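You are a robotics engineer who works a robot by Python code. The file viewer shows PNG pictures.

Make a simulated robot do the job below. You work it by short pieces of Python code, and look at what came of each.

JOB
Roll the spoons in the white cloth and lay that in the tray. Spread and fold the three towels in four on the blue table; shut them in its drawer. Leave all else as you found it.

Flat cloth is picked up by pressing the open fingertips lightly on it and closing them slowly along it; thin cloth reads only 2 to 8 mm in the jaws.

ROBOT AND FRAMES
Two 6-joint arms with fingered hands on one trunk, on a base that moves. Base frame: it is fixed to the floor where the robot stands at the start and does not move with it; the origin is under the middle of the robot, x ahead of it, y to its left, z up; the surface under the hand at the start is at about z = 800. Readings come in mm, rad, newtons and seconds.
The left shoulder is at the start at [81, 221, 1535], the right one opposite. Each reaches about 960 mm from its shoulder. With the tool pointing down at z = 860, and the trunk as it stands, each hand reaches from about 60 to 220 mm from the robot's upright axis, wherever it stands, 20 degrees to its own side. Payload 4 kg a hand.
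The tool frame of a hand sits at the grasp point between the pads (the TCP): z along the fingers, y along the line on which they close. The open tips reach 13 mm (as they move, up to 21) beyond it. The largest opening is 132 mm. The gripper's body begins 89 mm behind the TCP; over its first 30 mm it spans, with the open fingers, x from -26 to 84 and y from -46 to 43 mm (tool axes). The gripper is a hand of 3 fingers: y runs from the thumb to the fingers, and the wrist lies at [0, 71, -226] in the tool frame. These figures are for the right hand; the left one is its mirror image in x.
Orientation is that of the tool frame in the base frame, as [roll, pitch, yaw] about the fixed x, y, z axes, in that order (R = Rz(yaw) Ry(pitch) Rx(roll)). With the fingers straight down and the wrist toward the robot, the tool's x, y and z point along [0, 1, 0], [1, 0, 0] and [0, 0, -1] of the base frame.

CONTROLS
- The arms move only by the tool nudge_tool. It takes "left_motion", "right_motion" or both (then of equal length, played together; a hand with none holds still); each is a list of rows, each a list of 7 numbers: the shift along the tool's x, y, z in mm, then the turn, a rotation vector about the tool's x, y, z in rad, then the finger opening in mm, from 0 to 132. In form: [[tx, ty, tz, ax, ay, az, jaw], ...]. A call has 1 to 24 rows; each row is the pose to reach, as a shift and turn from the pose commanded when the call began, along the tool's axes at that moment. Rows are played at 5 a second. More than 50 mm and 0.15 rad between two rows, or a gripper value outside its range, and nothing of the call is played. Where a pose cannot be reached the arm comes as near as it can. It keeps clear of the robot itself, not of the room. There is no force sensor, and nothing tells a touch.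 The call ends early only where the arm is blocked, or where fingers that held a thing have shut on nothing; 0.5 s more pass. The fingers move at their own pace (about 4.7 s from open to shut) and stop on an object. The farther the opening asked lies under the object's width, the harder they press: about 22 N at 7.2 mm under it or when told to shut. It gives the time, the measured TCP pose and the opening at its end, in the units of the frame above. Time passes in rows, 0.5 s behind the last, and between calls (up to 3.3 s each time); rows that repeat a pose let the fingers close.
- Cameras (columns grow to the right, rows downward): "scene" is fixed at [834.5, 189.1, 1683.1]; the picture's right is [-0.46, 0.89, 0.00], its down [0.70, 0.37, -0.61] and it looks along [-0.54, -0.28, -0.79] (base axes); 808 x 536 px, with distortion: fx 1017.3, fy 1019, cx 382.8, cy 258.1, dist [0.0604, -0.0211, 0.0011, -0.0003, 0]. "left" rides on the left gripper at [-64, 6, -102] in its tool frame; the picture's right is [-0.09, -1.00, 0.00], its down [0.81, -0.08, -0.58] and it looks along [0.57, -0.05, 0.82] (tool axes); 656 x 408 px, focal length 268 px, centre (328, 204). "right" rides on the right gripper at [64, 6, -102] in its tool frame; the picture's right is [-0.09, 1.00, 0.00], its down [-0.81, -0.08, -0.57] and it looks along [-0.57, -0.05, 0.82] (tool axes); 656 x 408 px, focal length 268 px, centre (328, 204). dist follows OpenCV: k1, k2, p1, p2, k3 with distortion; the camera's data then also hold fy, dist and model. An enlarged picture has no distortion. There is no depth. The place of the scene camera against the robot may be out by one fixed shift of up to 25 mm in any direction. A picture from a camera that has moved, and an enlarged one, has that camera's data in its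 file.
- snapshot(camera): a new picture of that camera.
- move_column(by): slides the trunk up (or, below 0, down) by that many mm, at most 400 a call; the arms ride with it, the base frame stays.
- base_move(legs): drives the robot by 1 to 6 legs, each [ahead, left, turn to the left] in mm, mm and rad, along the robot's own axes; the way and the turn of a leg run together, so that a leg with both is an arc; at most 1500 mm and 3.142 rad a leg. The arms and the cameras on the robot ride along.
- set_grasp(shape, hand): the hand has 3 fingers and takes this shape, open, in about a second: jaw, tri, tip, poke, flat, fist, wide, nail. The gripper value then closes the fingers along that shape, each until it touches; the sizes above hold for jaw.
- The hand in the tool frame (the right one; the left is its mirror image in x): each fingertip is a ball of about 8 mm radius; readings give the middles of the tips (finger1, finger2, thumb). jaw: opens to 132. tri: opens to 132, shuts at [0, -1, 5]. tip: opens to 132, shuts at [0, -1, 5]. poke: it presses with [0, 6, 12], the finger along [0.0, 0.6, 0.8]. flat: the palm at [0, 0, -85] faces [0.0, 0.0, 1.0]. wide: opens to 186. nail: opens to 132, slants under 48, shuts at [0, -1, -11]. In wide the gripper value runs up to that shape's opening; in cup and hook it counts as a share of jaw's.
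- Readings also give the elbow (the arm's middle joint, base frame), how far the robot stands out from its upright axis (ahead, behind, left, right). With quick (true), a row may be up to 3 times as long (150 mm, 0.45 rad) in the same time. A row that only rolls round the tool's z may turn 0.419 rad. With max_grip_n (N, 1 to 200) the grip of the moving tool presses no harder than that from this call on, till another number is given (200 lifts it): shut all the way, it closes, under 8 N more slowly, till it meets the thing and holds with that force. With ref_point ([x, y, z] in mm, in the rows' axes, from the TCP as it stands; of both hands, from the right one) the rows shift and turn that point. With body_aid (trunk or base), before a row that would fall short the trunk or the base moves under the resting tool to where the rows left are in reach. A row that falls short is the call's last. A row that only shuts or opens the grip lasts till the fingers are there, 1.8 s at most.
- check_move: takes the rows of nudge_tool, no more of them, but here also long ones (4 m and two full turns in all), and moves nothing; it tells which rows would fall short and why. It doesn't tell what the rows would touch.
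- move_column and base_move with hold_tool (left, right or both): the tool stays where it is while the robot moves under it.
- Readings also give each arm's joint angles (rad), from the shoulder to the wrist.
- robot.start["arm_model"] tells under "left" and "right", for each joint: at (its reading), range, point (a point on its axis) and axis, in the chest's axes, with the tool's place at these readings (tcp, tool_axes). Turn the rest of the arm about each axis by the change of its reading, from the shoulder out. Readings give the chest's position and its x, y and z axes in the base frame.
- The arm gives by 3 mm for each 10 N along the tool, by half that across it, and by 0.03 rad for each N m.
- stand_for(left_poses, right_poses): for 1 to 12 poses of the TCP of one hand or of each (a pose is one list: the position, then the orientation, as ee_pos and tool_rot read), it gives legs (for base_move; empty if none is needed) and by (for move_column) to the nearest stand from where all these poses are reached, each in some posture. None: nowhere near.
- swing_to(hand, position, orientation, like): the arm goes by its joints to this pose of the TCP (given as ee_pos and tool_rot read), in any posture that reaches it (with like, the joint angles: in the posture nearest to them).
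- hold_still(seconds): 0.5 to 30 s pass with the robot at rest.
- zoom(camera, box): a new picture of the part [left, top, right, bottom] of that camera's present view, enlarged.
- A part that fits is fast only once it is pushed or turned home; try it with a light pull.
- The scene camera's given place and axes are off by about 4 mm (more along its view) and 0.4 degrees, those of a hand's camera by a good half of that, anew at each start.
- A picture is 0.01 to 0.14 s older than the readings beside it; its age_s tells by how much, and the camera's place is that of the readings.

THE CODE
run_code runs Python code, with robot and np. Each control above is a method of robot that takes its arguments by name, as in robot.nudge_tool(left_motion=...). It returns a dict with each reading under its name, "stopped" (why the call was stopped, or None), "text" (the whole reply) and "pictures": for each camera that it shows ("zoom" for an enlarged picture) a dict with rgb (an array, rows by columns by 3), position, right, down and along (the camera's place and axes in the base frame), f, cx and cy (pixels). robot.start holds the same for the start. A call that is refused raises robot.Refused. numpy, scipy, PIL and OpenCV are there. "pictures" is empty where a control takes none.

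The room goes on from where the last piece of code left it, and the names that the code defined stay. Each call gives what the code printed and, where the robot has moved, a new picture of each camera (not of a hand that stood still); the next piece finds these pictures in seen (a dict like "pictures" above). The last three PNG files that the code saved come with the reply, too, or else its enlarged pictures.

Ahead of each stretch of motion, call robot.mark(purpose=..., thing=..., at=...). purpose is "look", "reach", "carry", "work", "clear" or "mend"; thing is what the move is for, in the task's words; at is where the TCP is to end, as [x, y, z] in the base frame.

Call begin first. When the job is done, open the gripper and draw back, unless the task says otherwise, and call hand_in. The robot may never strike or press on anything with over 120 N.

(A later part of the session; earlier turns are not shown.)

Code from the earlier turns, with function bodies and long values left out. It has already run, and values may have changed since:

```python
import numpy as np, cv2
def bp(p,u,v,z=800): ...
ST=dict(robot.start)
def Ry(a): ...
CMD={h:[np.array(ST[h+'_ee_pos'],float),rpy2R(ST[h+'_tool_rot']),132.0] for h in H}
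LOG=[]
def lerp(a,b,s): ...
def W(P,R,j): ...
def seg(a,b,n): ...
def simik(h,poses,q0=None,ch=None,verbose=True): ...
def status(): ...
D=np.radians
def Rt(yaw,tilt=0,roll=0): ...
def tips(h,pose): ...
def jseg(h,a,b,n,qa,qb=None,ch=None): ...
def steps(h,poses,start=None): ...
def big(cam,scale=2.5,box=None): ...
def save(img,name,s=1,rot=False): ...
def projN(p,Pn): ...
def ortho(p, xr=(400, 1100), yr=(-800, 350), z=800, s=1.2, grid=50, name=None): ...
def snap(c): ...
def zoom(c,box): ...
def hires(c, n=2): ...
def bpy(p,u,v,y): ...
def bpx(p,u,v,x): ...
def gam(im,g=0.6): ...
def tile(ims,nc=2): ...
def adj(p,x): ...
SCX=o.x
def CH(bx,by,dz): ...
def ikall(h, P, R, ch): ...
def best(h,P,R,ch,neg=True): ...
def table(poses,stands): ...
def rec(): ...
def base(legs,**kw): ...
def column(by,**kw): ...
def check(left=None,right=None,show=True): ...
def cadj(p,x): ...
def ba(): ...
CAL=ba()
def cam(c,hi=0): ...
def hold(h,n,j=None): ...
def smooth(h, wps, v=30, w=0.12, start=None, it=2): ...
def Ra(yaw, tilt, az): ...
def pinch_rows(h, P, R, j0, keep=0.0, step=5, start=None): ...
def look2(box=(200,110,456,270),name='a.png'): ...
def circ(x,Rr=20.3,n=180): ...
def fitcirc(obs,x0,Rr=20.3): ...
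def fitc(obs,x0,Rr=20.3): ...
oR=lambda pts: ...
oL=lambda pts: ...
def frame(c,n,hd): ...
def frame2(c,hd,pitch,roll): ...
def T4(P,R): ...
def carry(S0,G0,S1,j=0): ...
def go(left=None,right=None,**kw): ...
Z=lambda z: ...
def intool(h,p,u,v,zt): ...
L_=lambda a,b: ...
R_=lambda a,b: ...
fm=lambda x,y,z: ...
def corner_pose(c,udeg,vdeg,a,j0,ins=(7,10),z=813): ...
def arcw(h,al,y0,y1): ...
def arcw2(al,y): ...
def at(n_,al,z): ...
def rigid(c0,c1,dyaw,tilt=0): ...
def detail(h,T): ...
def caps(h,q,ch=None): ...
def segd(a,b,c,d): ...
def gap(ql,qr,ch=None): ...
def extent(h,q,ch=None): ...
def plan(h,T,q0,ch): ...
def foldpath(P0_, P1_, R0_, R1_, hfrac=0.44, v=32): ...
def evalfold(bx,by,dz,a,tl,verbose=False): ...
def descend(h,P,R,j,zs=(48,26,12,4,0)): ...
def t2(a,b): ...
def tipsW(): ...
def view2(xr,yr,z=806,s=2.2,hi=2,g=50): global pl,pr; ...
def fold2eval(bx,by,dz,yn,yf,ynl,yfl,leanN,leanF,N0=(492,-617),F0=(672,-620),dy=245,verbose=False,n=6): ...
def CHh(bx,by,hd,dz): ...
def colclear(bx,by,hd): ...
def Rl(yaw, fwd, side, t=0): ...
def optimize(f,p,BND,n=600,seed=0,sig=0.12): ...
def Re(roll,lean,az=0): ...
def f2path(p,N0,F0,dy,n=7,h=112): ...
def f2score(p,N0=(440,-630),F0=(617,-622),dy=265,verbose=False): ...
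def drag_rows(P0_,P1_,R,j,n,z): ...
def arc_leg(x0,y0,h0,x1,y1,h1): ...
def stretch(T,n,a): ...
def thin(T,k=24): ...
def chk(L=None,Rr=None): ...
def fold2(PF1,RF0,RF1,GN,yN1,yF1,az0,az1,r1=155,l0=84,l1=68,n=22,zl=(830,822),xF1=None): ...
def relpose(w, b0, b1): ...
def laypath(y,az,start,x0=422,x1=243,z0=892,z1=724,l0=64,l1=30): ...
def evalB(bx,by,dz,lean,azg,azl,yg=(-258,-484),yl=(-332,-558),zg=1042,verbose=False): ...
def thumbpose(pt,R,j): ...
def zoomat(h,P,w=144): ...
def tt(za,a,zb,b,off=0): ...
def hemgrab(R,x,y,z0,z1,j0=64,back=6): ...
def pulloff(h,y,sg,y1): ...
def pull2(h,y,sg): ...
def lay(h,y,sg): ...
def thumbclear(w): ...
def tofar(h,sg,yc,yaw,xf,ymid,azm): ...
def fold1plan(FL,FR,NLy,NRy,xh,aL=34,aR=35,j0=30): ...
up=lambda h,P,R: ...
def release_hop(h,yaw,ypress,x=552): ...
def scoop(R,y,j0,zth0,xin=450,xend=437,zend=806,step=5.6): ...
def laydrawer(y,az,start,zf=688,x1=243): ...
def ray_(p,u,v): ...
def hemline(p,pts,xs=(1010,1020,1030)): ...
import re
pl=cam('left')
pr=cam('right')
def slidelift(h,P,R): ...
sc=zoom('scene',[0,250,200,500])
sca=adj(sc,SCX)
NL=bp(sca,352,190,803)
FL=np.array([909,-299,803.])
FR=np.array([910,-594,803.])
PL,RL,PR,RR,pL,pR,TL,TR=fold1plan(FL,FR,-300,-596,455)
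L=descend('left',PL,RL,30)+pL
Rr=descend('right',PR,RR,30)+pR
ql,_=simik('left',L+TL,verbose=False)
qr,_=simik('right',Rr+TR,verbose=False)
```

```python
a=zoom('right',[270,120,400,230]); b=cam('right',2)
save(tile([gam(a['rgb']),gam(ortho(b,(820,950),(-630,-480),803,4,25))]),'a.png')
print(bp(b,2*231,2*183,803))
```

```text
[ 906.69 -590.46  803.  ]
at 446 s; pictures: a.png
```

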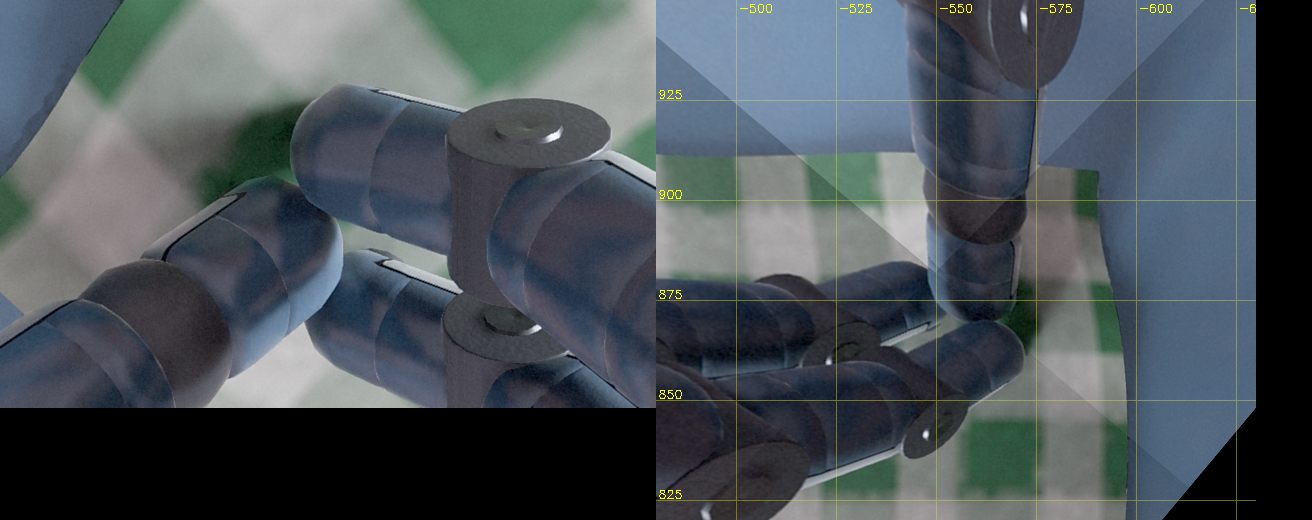

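```python
for t in LOG[-70:]:
    m=re.search(r'^t: ([\d\.]+)',t,re.M); o=re.search(r'right_opening: ([\d\.]+)',t); f=re.search(r'right_fingertips: (.*)',t); p=re.search(r'right_ee_pos: (.*)',t)
    if o and float(o.group(1))<9: print(m.group(1),o.group(1),f.group(1),p.group(1))
```

```text
187.3 0.0 [[11.4, 4.7, 6.5], [-11.8, 4.9, 6.0], [-1.1, -5.2, 3.9]] [914.0, -610.7, 815.1]
190.1 8.7 [[11.9, 7.4, 2.9], [-12.6, 3.5, 0.9], [0.0, -4.6, -0.8]] [909.5, -607.5, 812.4]
194.8 2.9 [[12.1, 6.5, 3.0], [-12.1, 3.3, 3.4], [0.4, -2.9, 0.2]] [510.3, -619.1, 823.5]
196.8 2.9 [[12.1, 6.5, 3.0], [-12.1, 3.3, 3.4], [0.4, -2.9, 0.2]] [510.6, -619.5, 823.6]
200.9 2.9 [[12.1, 6.5, 3.0], [-12.1, 3.3, 3.4], [0.4, -2.9, 0.2]] [510.8, -619.5, 823.5]
204.1 2.9 [[12.1, 6.5, 3.0], [-12.1, 3.3, 3.4], [0.4, -2.9, 0.2]] [510.5, -619.2, 823.7]
224.4 0.0 [[12.1, 10.9, 7.3], [-12.0, 6.1, 7.7], [0.3, -10.6, 6.0]] [435.6, -624.8, 798.8]
225.7 0.0 [[11.7, 5.8, 5.3], [-12.0, 5.7, 5.6], [-1.1, -8.2, 4.4]] [433.1, -624.3, 812.2]
228.4 0.0 [[11.7, 5.8, 5.3], [-11.3, 4.1, 6.3], [0.0, -7.0, 5.0]] [432.8, -624.4, 812.1]
230.8 0.0 [[11.7, 5.8, 5.3], [-11.3, 4.1, 6.3], [0.0, -7.0, 5.0]] [433.7, -580.6, 875.8]
235.2 0.0 [[11.7, 5.8, 5.3], [-11.3, 4.1, 6.3], [0.0, -7.0, 5.0]] [434.4, -364.2, 823.4]
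237.4 0.0 [[11.7, 5.8, 5.3], [-11.3, 4.1, 6.3], [0.0, -7.0, 5.0]] [433.8, -363.7, 823.7]
240.1 0.0 [[11.7, 5.8, 5.3], [-11.3, 4.1, 6.3], [0.0, -7.0, 5.0]] [433.6, -364.2, 823.8]
253.7 0.0 [[12.3, 6.5, 5.5], [-12.0, 8.0, 6.6], [-0.5, -8.6, 5.7]] [434.3, -412.6, 805.6]
256.3 0.0 [[12.3, 6.5, 5.5], [-12.0, 8.0, 6.6], [0.2, -9.3, 4.6]] [510.6, -412.8, 1014.2]
268.4 0.0 [[12.3, 6.5, 5.5], [-12.0, 8.0, 6.6], [0.0, -9.5, 6.1]] [243.0, -132.2, 727.6]
286.3 6.8 [[12.2, 7.3, 2.3], [-12.1, 6.8, 2.8], [-0.3, -3.3, 0.2]] [1018.9, -484.7, 1042.4]
288.3 6.7 [[12.2, 7.3, 2.3], [-12.1, 6.8, 2.8], [-0.3, -3.3, 0.2]] [897.4, -485.1, 1097.2]
292.3 6.7 [[12.2, 7.3, 2.3], [-12.1, 6.8, 2.8], [-0.3, -3.3, 0.2]] [716.1, -485.7, 1440.8]
300.9 6.7 [[12.2, 7.3, 2.3], [-12.1, 6.8, 2.8], [-0.3, -3.3, 0.2]] [883.0, -564.6, 1244.7]
307.2 6.7 [[11.8, 8.2, 2.9], [-12.1, 6.8, 2.8], [-0.3, -3.3, 0.2]] [433.9, -562.8, 810.1]
322.8 0.0 [[12.3, 5.9, 7.2], [-12.2, 4.6, 6.1], [-0.8, -8.5, 4.1]] [870.7, -567.9, 816.0]
324.1 0.0 [[11.8, 4.5, 6.6], [-12.3, -0.1, 3.9], [-0.4, -4.6, 3.8]] [839.9, -565.5, 858.1]
329.5 0.0 [[11.8, 4.5, 6.6], [-12.3, -0.1, 3.9], [-0.4, -4.6, 3.8]] [482.4, -565.1, 823.5]
350.5 8.4 [[12.4, 8.1, 3.7], [-12.0, 8.7, 2.2], [-0.1, -7.8, 2.1]] [434.0, -577.9, 806.8]
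355.7 6.8 [[12.3, 5.8, 3.7], [-11.3, 7.0, 2.4], [-0.1, -7.8, 2.1]] [433.4, -331.0, 819.8]
359.0 5.9 [[12.3, 5.8, 3.7], [-12.4, 6.3, 3.7], [-0.1, -7.8, 2.1]] [431.3, -331.8, 820.3]
370.5 0.0 [[11.0, 6.4, 5.9], [-12.3, 8.3, 6.8], [-0.1, -9.2, 6.5]] [433.4, -376.5, 806.4]
373.1 0.0 [[11.0, 6.4, 5.9], [-12.3, 8.3, 6.8], [0.8, -8.3, 4.6]] [504.6, -366.4, 1010.4]
385.8 0.0 [[11.0, 6.4, 5.9], [-12.3, 6.7, 6.0], [0.5, -9.8, 6.8]] [245.8, 99.4, 721.6]
404.6 7.2 [[12.0, 7.1, 3.4], [-12.2, 7.3, 3.2], [0.3, -1.9, -0.5]] [1014.8, -124.4, 1040.6]
406.9 7.2 [[12.0, 7.1, 3.4], [-12.2, 7.3, 3.2], [0.3, -1.9, -0.5]] [894.5, -124.3, 1094.9]
411.5 7.2 [[12.0, 7.1, 3.4], [-12.2, 7.3, 3.2], [0.3, -1.9, -0.5]] [714.2, -123.8, 1440.1]
422.1 7.2 [[12.0, 7.1, 3.4], [-12.2, 7.3, 3.2], [0.3, -1.9, -0.5]] [882.0, -559.5, 1245.7]
428.1 7.2 [[12.0, 7.1, 3.4], [-12.2, 7.3, 3.2], [0.3, -1.9, -0.5]] [433.6, -558.8, 810.8]
445.9 0.0 [[12.0, 4.3, 5.4], [-12.3, 5.6, 6.5], [0.1, -5.7, 3.7]] [873.0, -561.9, 815.0]
at 446 s; pictures: none, as the robot has not moved
```

```python
FR2=np.array([907.5,-591.5,803.]); j0=38
PR2,yr=corner_pose(FR2,180,90,35,j0,ins=(7,9),z=812.4); RR2=Ra(yr,5,yr)
P0=CMD['right'][0]
T=[W(P0+[0,0,8],RR,5),W([(P0[0]+PR2[0])/2,(P0[1]+PR2[1])/2,823],RR2,14),W([PR2[0],PR2[1],823],RR2,24),W([PR2[0],PR2[1],823],RR2,j0),W([PR2[0],PR2[1],817],RR2,j0),W(PR2,RR2,j0),W(PR2+[0,0,-0.1],RR2,j0)]
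p2=pinch_rows('right',PR2,RR2,j0,keep=-1,step=4)
for w in p2: w[1]=Ra(yr,np.interp(w[2],[0,14,38],[8.5,6.5,5]),yr)
print(PR2,p2[-1][0],len(T+p2))
ql=np.array(ST['left_joint angles']); qr,_=simik('right',T+p2,verbose=False); print(min(gap(ql,b)[0] for b in qr))
robot.mark(purpose='mend',thing='green towel',at=p2[-1][0].tolist())
r=go(None,T+p2,max_grip_n=20); tipsW()
a,b=look2()
```

```text
[ 877.97 -566.73  812.4 ] [ 863.23 -556.4   812.4 ] 17
42.64023167079665
right n 17 err 0.0 0.000 margin 0.60 maxstep 0.02 q [-0.11, 0.66, 0.0, 1.05, -0.36, -1.29, -2.41]
left [ 870.8 -331.2  813.4] cmd [ 869.91 -330.97  812.3 ] dang 0.004 open 0.6 q [-0.328, 0.728, 0.0, 0.932, -0.504, -1.292, -2.155]
right [ 863.6 -556.4  812.6] cmd [ 863.23 -556.4   812.4 ] dang 0.001 open 8.4 q [-0.11, 0.651, 0.0, 1.077, -0.363, -1.306, -2.409]
t 450.6 base [155.2, -379.6, -0.009] chest [158.8, -373.8, 1308.3]
left 0.6 [[-12.1, 4.7, 3.9], [10.7, 3.1, 2.8], [0.6, -3.6, 0.5]] [[859.9, -324.0, 809.9], [874.1, -341.9, 810.9], [874.1, -329.7, 812.6]]
right 8.4 [[12.6, 8.1, 3.6], [-12.2, 7.4, 2.7], [0.6, -5.0, -0.6]] [[849.4, -561.8, 810.2], [864.3, -542.0, 811.0], [867.4, -559.8, 812.5]]
at 451 s; pictures: scene, right, left, a.png
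```

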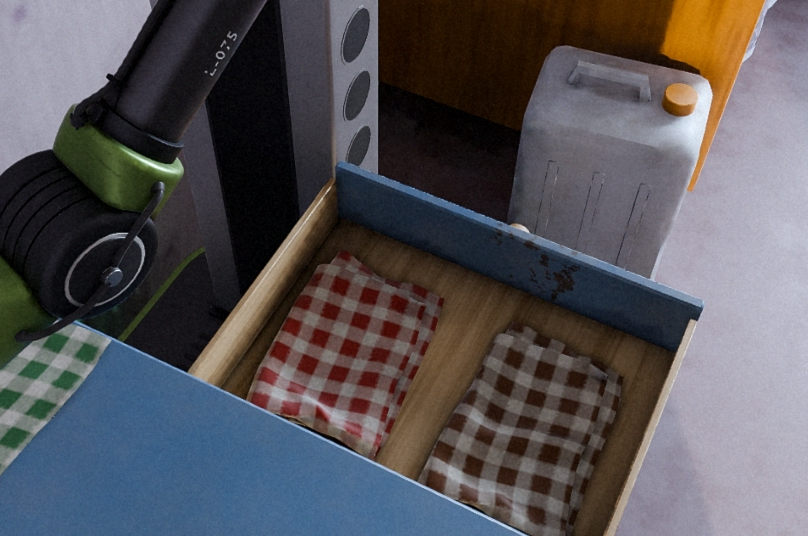

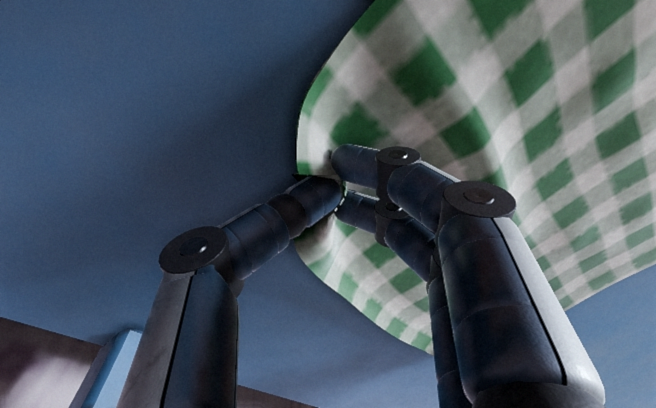

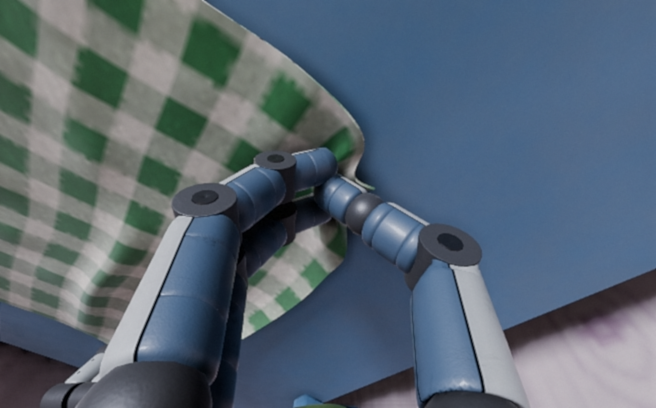

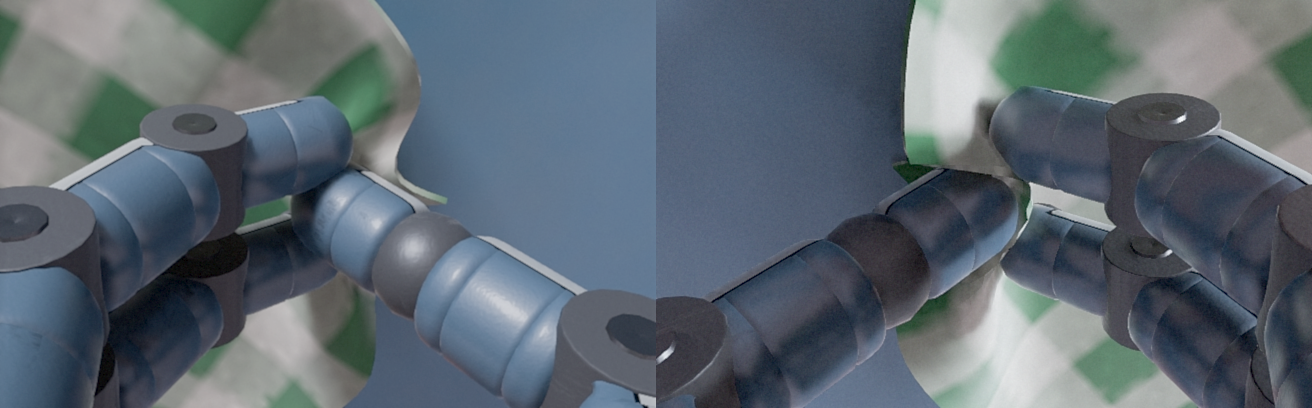

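```python
sc=zoom('scene',[0,250,200,500]); save(gam(sc['rgb']),'b.png')
view2((600,950),(-660,-260),z=803,s=1.9,hi=2)
```

```text
at 451 s; pictures: b.png, a.png
```

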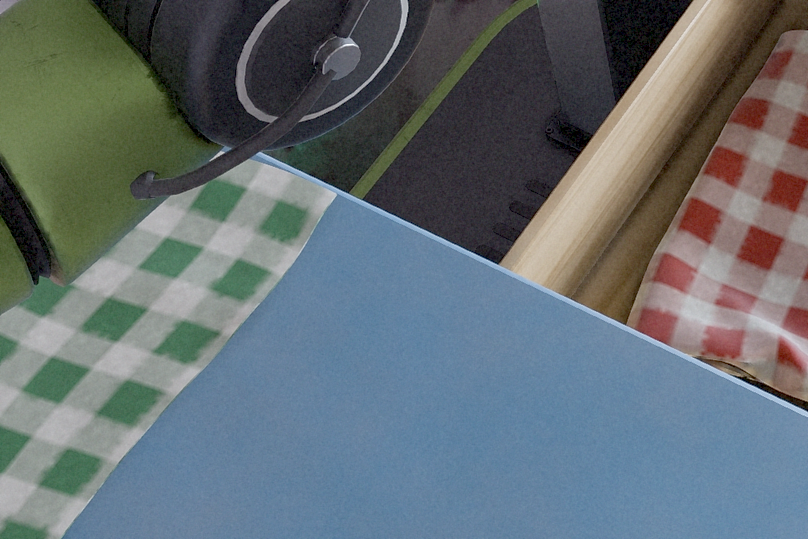

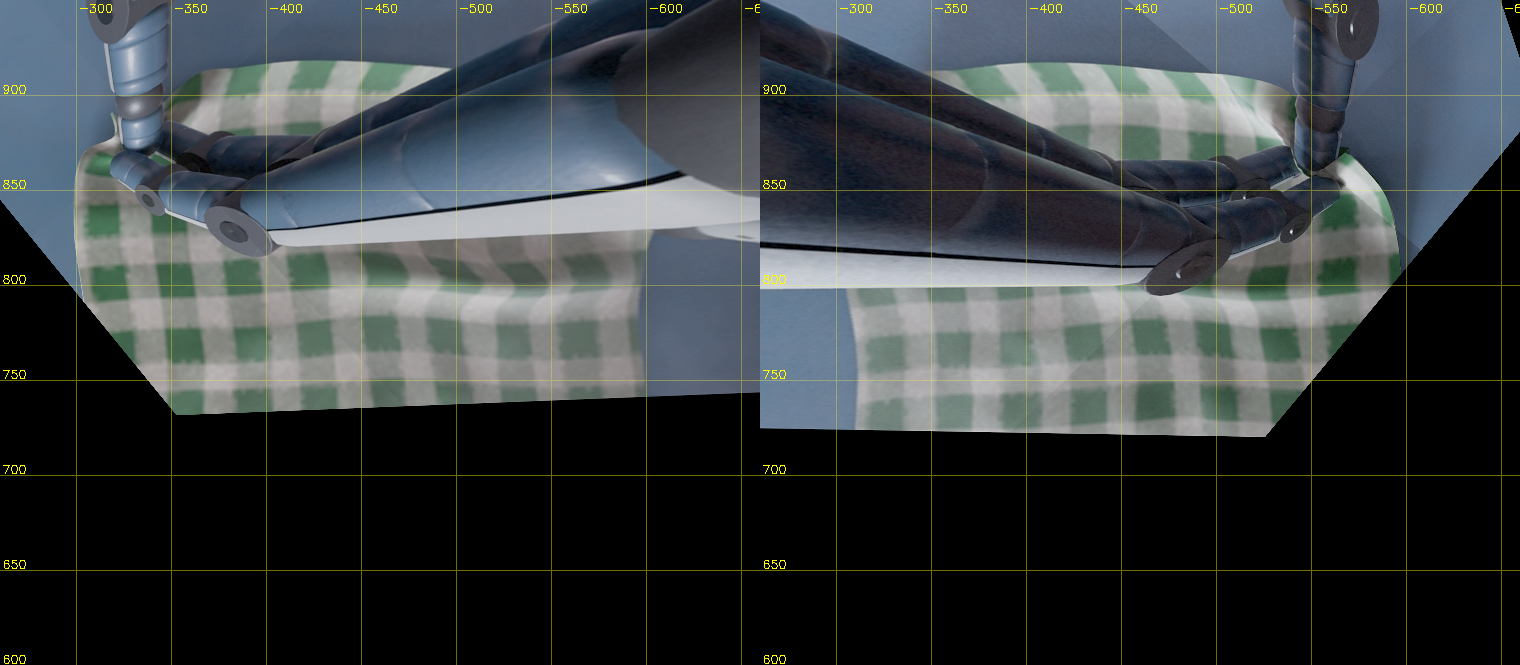

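```python
sca=adj(sc,SCX); NL=bp(sca,336,195,803); H2=bp(sca,247,158,803); print('NL',NL,H2,bp(sca,270,290,803),bp(sca,62,538,803))
a=pL[-1][0]; b=p2[-1][0]; xh=461
NLy=-305; NRy=-601
TL=foldpath(a,[xh+27,NLy-33,824],RL,Rl(-164,7,0),hfrac=0.42,v=30); TR=foldpath(b,[xh+35,NRy+38,824],p2[-1][1],Rl(166,3,-6),hfrac=0.42,v=30)
TR=stretch(TR,len(TL),p2[-1]) if len(TR)!=len(TL) else TR
for i,(p,q) in enumerate(zip(TL,TR)):
    s_=max(0,np.sin(np.pi*(i+1)/len(TL))); p[0][1]-=2*s_**0.5; q[0][1]+=2*s_**0.5; p[1]=Ry(D(-4*s_))@p[1]; q[1]=Ry(D(-2*s_))@q[1]
print(len(TL),check(TL,TR),[round(np.linalg.norm(p[0]-q[0])) for p,q in zip(TL,TR)])
qr,_=simik('right',TR,verbose=False); print([round(extent('right',q)[0][1]) for q in qr][-6:])
chk(TL,TR)
```

```text
NL [ 459.71 -305.03  803.  ] [ 462.34 -354.46  803.  ] [ 514.65 -300.55  803.  ] [ 650.42 -303.2   803.  ]
left n 21 err 0.0 0.000 margin 0.18 maxstep 0.12 q [-0.91, -0.29, 0.0, 2.27, -0.73, -1.58, -2.09]
right n 21 err 0.0 0.000 margin 0.06 maxstep 0.12 q [-0.15, -0.51, 0.0, 2.44, -0.18, -1.22, -2.71]
21 True [224, 223, 223, 222, 222, 222, 222, 221, 221, 221, 221, 221, 221, 221, 222, 222, 222, 223, 223, 224, 225]
[-675, -680, -684, -687, -689, -689]
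every row is in reach
at 451 s; pictures: scene
```

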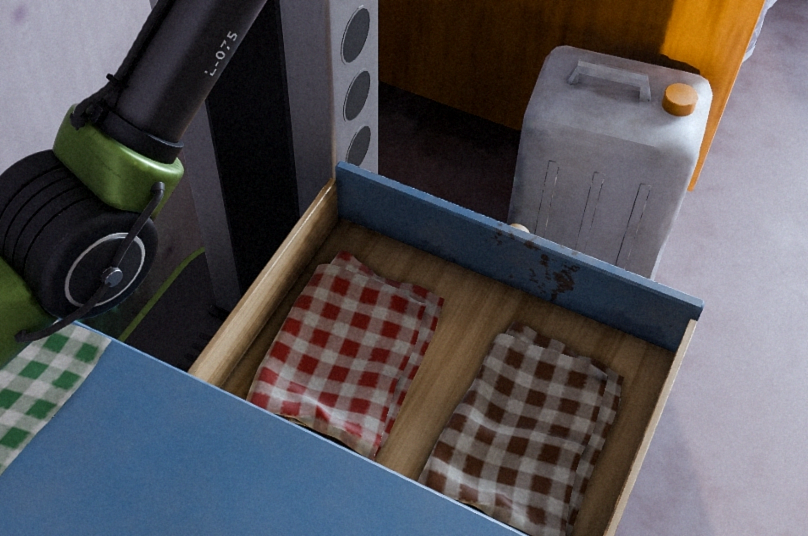

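```python
robot.mark(purpose='work',thing='green towel',at=TR[-1][0].tolist())
r=go(TL[:3],TR[:3]); tipsW()
```

```text
left n 3 err 0.0 0.000 margin 0.57 maxstep 0.12 q [-0.35, 0.62, 0.0, 1.24, -0.51, -1.43, -2.24]
right n 3 err 0.0 0.000 margin 0.52 maxstep 0.11 q [-0.12, 0.57, 0.0, 1.34, -0.34, -1.44, -2.48]
left [ 842.  -333.1  857.7] cmd [ 841.45 -332.81  858.32] dang 0.004 open 0.2 q [-0.354, 0.613, 0.0, 1.258, -0.508, -1.436, -2.246]
right [ 836.6 -555.7  856.4] cmd [ 835.77 -555.58  856.8 ] dang 0.003 open 8.0 q [-0.115, 0.562, 0.0, 1.356, -0.342, -1.45, -2.484]
t 451.8 base [155.2, -379.6, -0.009] chest [159.2, -373.8, 1308.3]
left 0.2 [[-12.6, 4.0, 3.3], [10.7, 3.1, 2.8], [-0.3, -3.3, 0.3]] [[831.8, -324.7, 854.3], [845.1, -343.9, 855.3], [844.6, -331.1, 857.3]]
right 8.0 [[12.6, 8.1, 3.6], [-12.2, 7.4, 2.7], [-0.6, -4.2, 0.0]] [[822.6, -561.4, 853.6], [837.0, -541.3, 854.9], [840.4, -557.5, 855.9]]
at 452 s; pictures: scene, right, left
```

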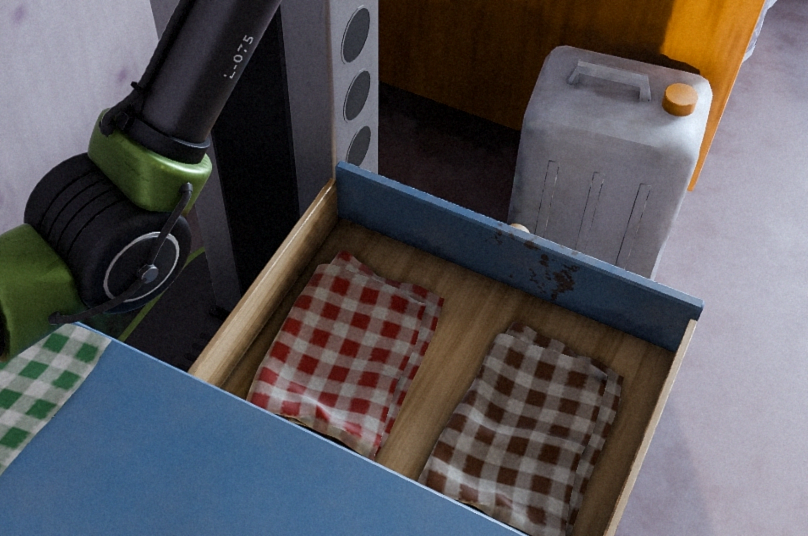

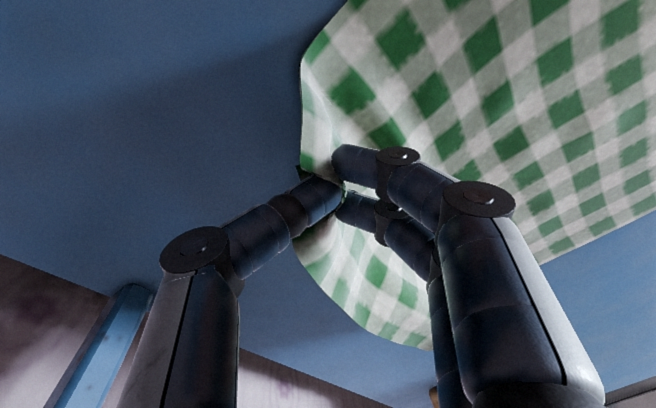

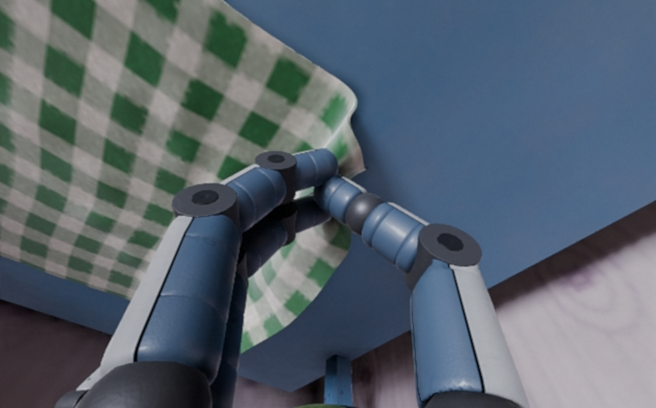

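```python
r=go(TL[3:],TR[3:]); tipsW()
view2((420,760),(-660,-250),z=806,s=1.9,hi=2)
```

```text
left n 18 err 0.0 0.000 margin 0.18 maxstep 0.12 q [-0.91, -0.29, 0.0, 2.27, -0.73, -1.58, -2.09]
right n 18 err 0.0 0.000 margin 0.05 maxstep 0.12 q [-0.15, -0.51, 0.0, 2.44, -0.18, -1.22, -2.71]
left [ 487.9 -337.2  823.7] cmd [ 488. -338.  824.] dang 0.003 open 0.2 q [-0.906, -0.297, 0.0, 2.276, -0.73, -1.576, -2.093]
right [ 496.1 -563.1  823.7] cmd [ 496. -563.  824.] dang 0.004 open 8.0 q [-0.152, -0.508, 0.0, 2.435, -0.187, -1.216, -2.709]
t 455.9 base [155.2, -379.6, -0.009] chest [155.1, -373.5, 1308.3]
left 0.2 [[-11.2, 2.2, 2.6], [10.7, 3.1, 2.8], [-0.3, -3.3, 0.3]] [[483.0, -327.1, 820.5], [488.2, -348.3, 820.9], [491.0, -336.0, 823.8]]
right 8.0 [[12.6, 8.1, 3.6], [-12.2, 7.4, 2.7], [-0.6, -4.2, 0.0]] [[485.4, -572.8, 818.4], [492.1, -549.2, 822.2], [500.3, -563.6, 823.9]]
at 456 s; pictures: scene, right, left, a.png
```

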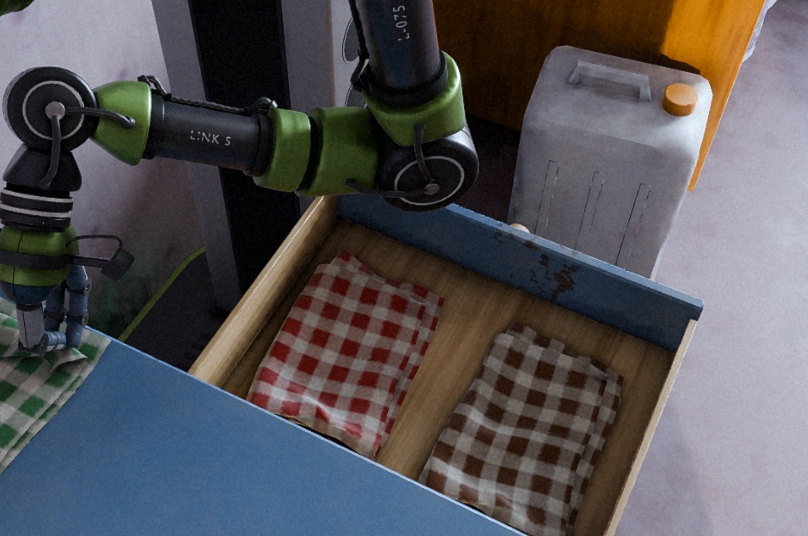

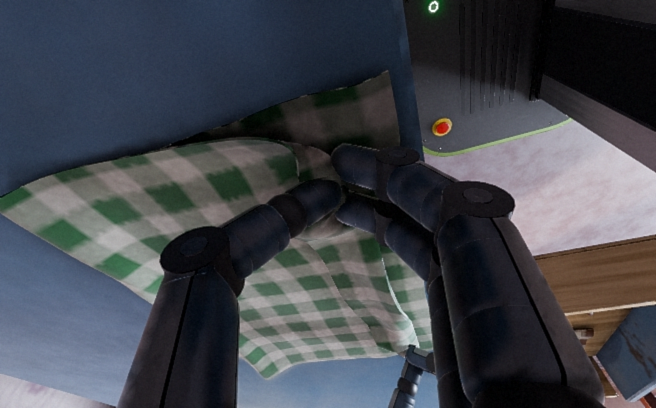

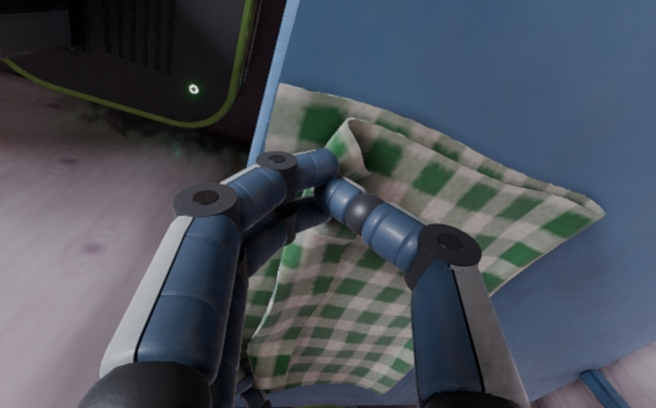

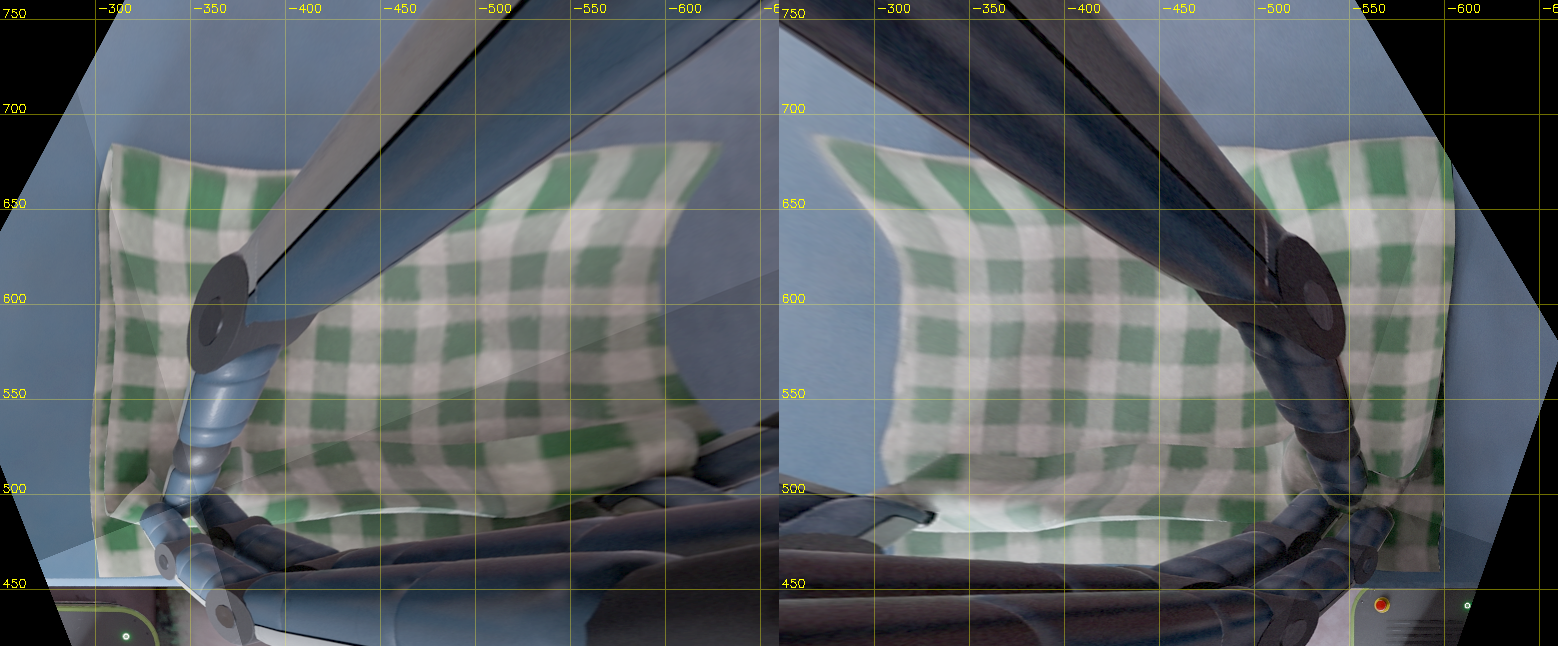

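```python
L=release_hop('left',-166,-338,x=563); Rr=release_hop('right',166,-565,x=565)
# the right hand holds a taller pleat: lift it a little more before the hop
Rr[4][0][2]+=6; Rr[5][0][2]+=8; L[5][0][2]+=4
print(check(L,Rr))
robot.mark(purpose='work',thing='green towel',at=Rr[-1][0].tolist())
r=go(L,Rr); tipsW()
view2((420,760),(-660,-250),z=806,s=1.9,hi=2)
```

```text
left n 9 err 0.0 0.000 margin 0.26 maxstep 0.17 q [-0.63, -0.08, 0.0, 2.09, -0.5, -1.55, -2.36]
right n 9 err 0.0 0.000 margin 0.09 maxstep 0.15 q [-0.18, -0.24, 0.0, 2.23, -0.26, -1.37, -2.76]
True
left n 9 err 0.0 0.000 margin 0.26 maxstep 0.17 q [-0.63, -0.08, 0.0, 2.09, -0.5, -1.55, -2.36]
right n 9 err 0.0 0.000 margin 0.09 maxstep 0.15 q [-0.18, -0.24, 0.0, 2.23, -0.26, -1.37, -2.76]
left [ 563.6 -337.6  816.3] cmd [ 563.  -338.   814.3] dang 0.003 open 29.6 q [-0.639, -0.089, 0.0, 2.101, -0.506, -1.55, -2.36]
right [ 565.4 -565.1  815.4] cmd [ 565.  -565.   814.3] dang 0.003 open 30.6 q [-0.176, -0.244, 0.0, 2.243, -0.253, -1.372, -2.761]
t 458.7 base [155.2, -379.5, -0.009] chest [155.1, -373.2, 1308.5]
left 29.6 [[-12.5, 22.8, 5.2], [12.1, 22.8, 5.2], [0.1, -24.5, 4.5]] [[538.3, -331.0, 811.6], [544.3, -354.9, 811.7], [587.3, -331.8, 811.2]]
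right 30.6 [[12.0, 22.6, 4.7], [-12.7, 22.9, 5.8], [0.2, -22.8, 4.2]] [[540.5, -571.2, 811.2], [546.1, -547.2, 810.2], [587.4, -570.8, 810.6]]
at 459 s; pictures: scene, right, left, a.png
```

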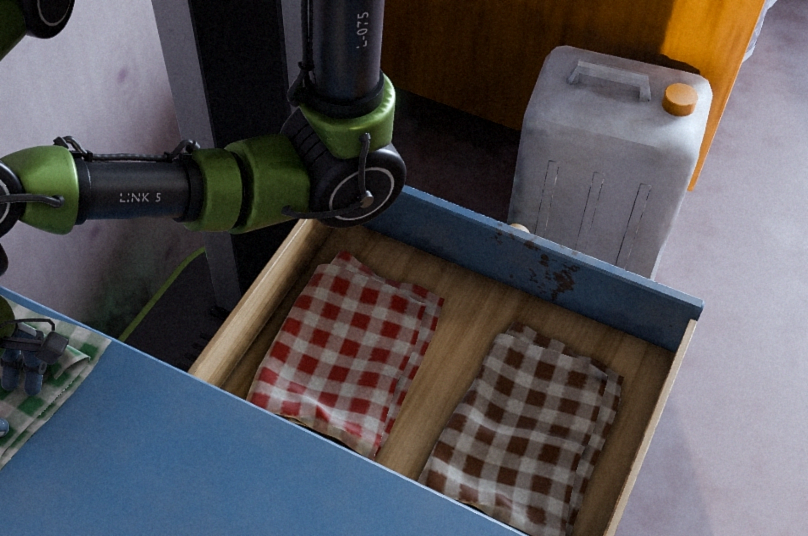

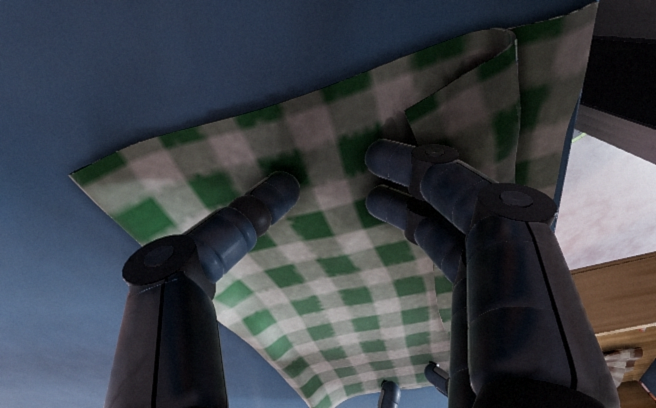

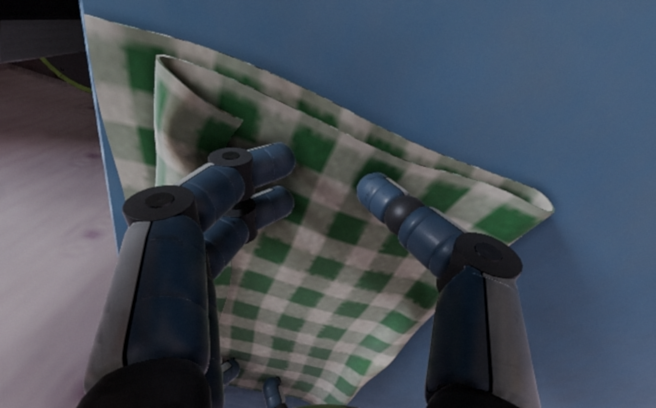

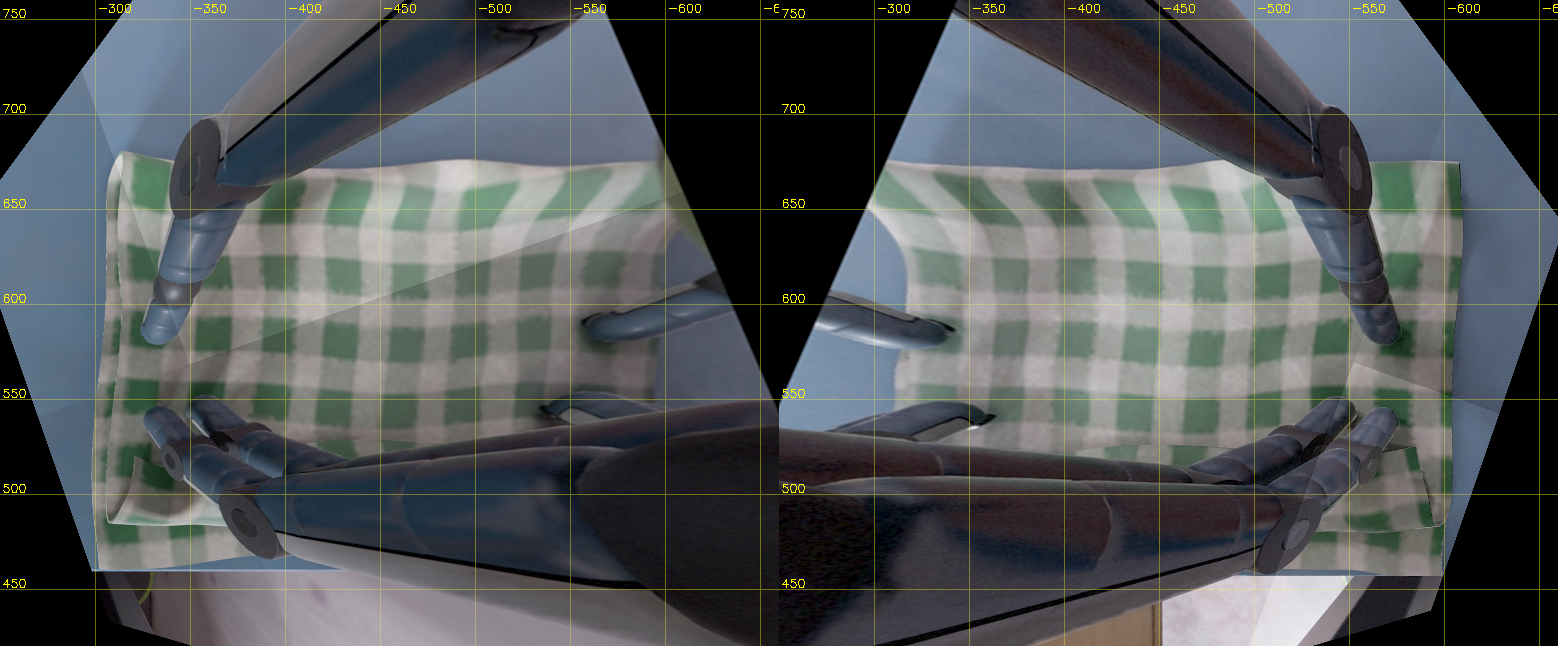

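```python
robot.mark(purpose='work',thing='green towel',at=[509,-564,815])
r=base([[-56,2,0]])
CMD['left'][2]=30; CMD['right'][2]=30
status(); tipsW()
sc=zoom('scene',[0,220,200,470]); save(gam(sc['rgb']),'b.png')
```

```text
base None [92.9, -365.9, -0.008]
left [ 508.4 -336.8  816.1] cmd [ 508.4 -336.8  816.1] dang 0.000 open 30.0 q [-0.641, -0.087, 0.0, 2.101, -0.508, -1.548, -2.358]
right [ 509.7 -563.4  815.5] cmd [ 509.7 -563.4  815.5] dang 0.000 open 31.2 q [-0.176, -0.244, 0.0, 2.243, -0.253, -1.37, -2.761]
t 460.5 base [92.9, -365.9, -0.008] chest [99.5, -370.9, 1308.3]
left 30.0 [[-12.5, 22.8, 5.2], [12.1, 22.8, 5.2], [0.1, -24.5, 4.5]] [[483.2, -330.1, 811.4], [489.0, -354.0, 811.4], [532.1, -331.1, 811.0]]
right 31.2 [[12.0, 22.6, 4.7], [-12.7, 22.9, 5.8], [0.3, -23.8, 3.2]] [[484.8, -569.5, 811.3], [490.5, -545.5, 810.3], [532.6, -569.5, 811.8]]
at 461 s; pictures: scene, right, left, b.png
```

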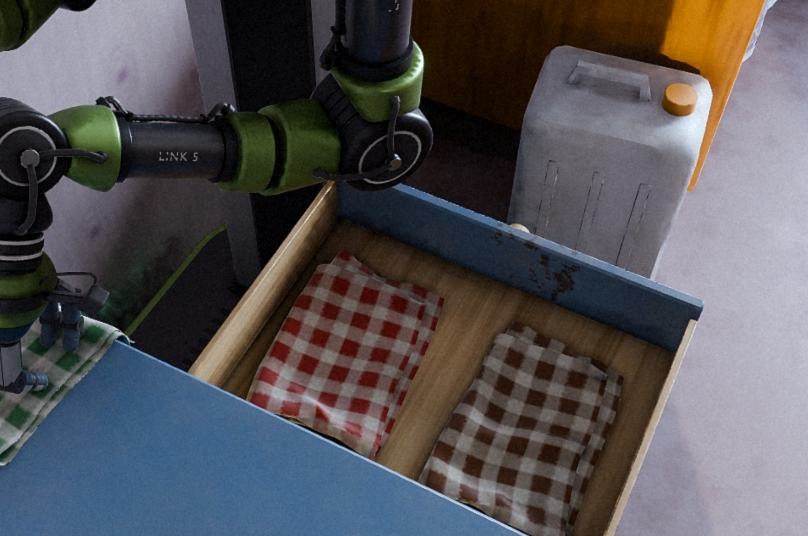

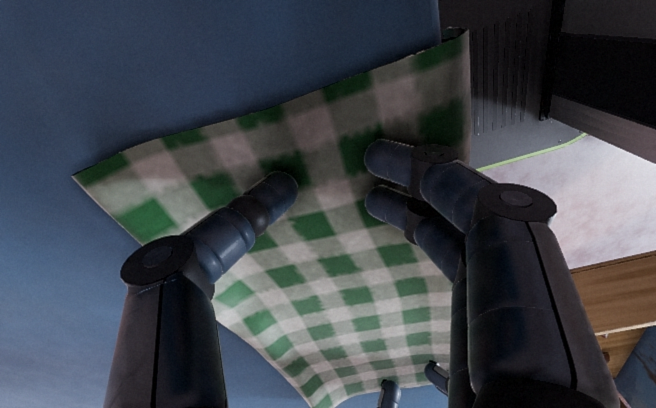

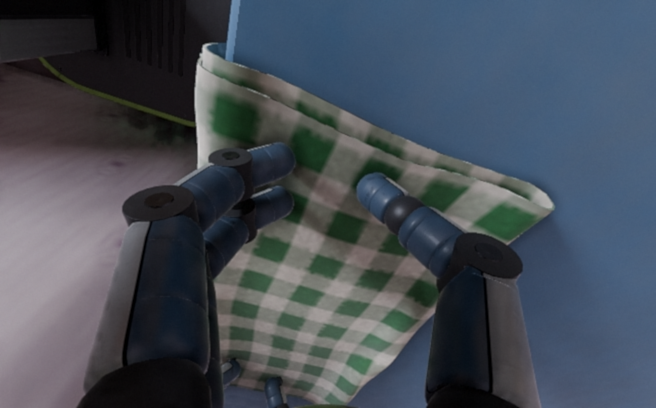

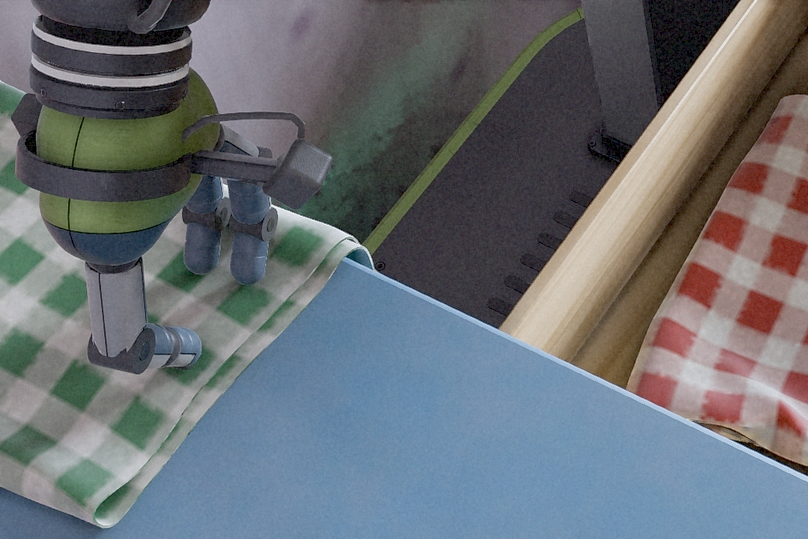

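```python
L=[W(CMD['left'][0]+[0,0,z],CMD['left'][1],30) for z in (12,32)]; Rr=[W(CMD['right'][0]+[0,0,z],CMD['right'][1],30) for z in (12,32)]
robot.mark(purpose='clear',thing='green towel',at=Rr[-1][0].tolist())
r=go(L,Rr)
view2((400,700),(-650,-260),z=805,s=2.0,hi=2)
for k in ['preN','preF','RN','RF','RT','b0','b1','midN']: print(k,globals().get(k))
```

```text
left n 2 err 0.0 0.000 margin 0.38 maxstep 0.05 q [-0.63, -0.05, 0.0, 2.16, -0.5, -1.63, -2.41]
right n 2 err 0.0 0.000 margin 0.21 maxstep 0.06 q [-0.18, -0.2, 0.0, 2.3, -0.25, -1.47, -2.79]
left [ 508.4 -336.6  847.7] cmd [ 508.4 -336.8  848.1] dang 0.000 open 30.2 q [-0.641, -0.056, 0.0, 2.168, -0.508, -1.635, -2.407]
right [ 509.6 -563.3  847.9] cmd [ 509.7 -563.4  847.5] dang 0.004 open 31.9 q [-0.176, -0.208, 0.0, 2.316, -0.25, -1.478, -2.787]
t 461.9 base [92.9, -365.8, -0.008] chest [100.5, -371.0, 1308.3]
preN [ 385.3  -556.54  783.  ]
preF None
RN [[ 0.41  0.1   0.91]
 [ 0.91 -0.04 -0.4 ]
 [ 0.    0.99 -0.1 ]]
RF [[-0.42 -0.91 -0.05]
 [-0.91  0.42  0.02]
 [ 0.    0.05 -1.  ]]
RT [[-0.09  0.1   0.99]
 [ 1.    0.01  0.09]
 [ 0.    0.99 -0.1 ]]
b0 (-65.7, -14.6, -0.004)
b1 (84, -10, 0)
midN None
at 463 s; pictures: scene, right, left, a.png
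```

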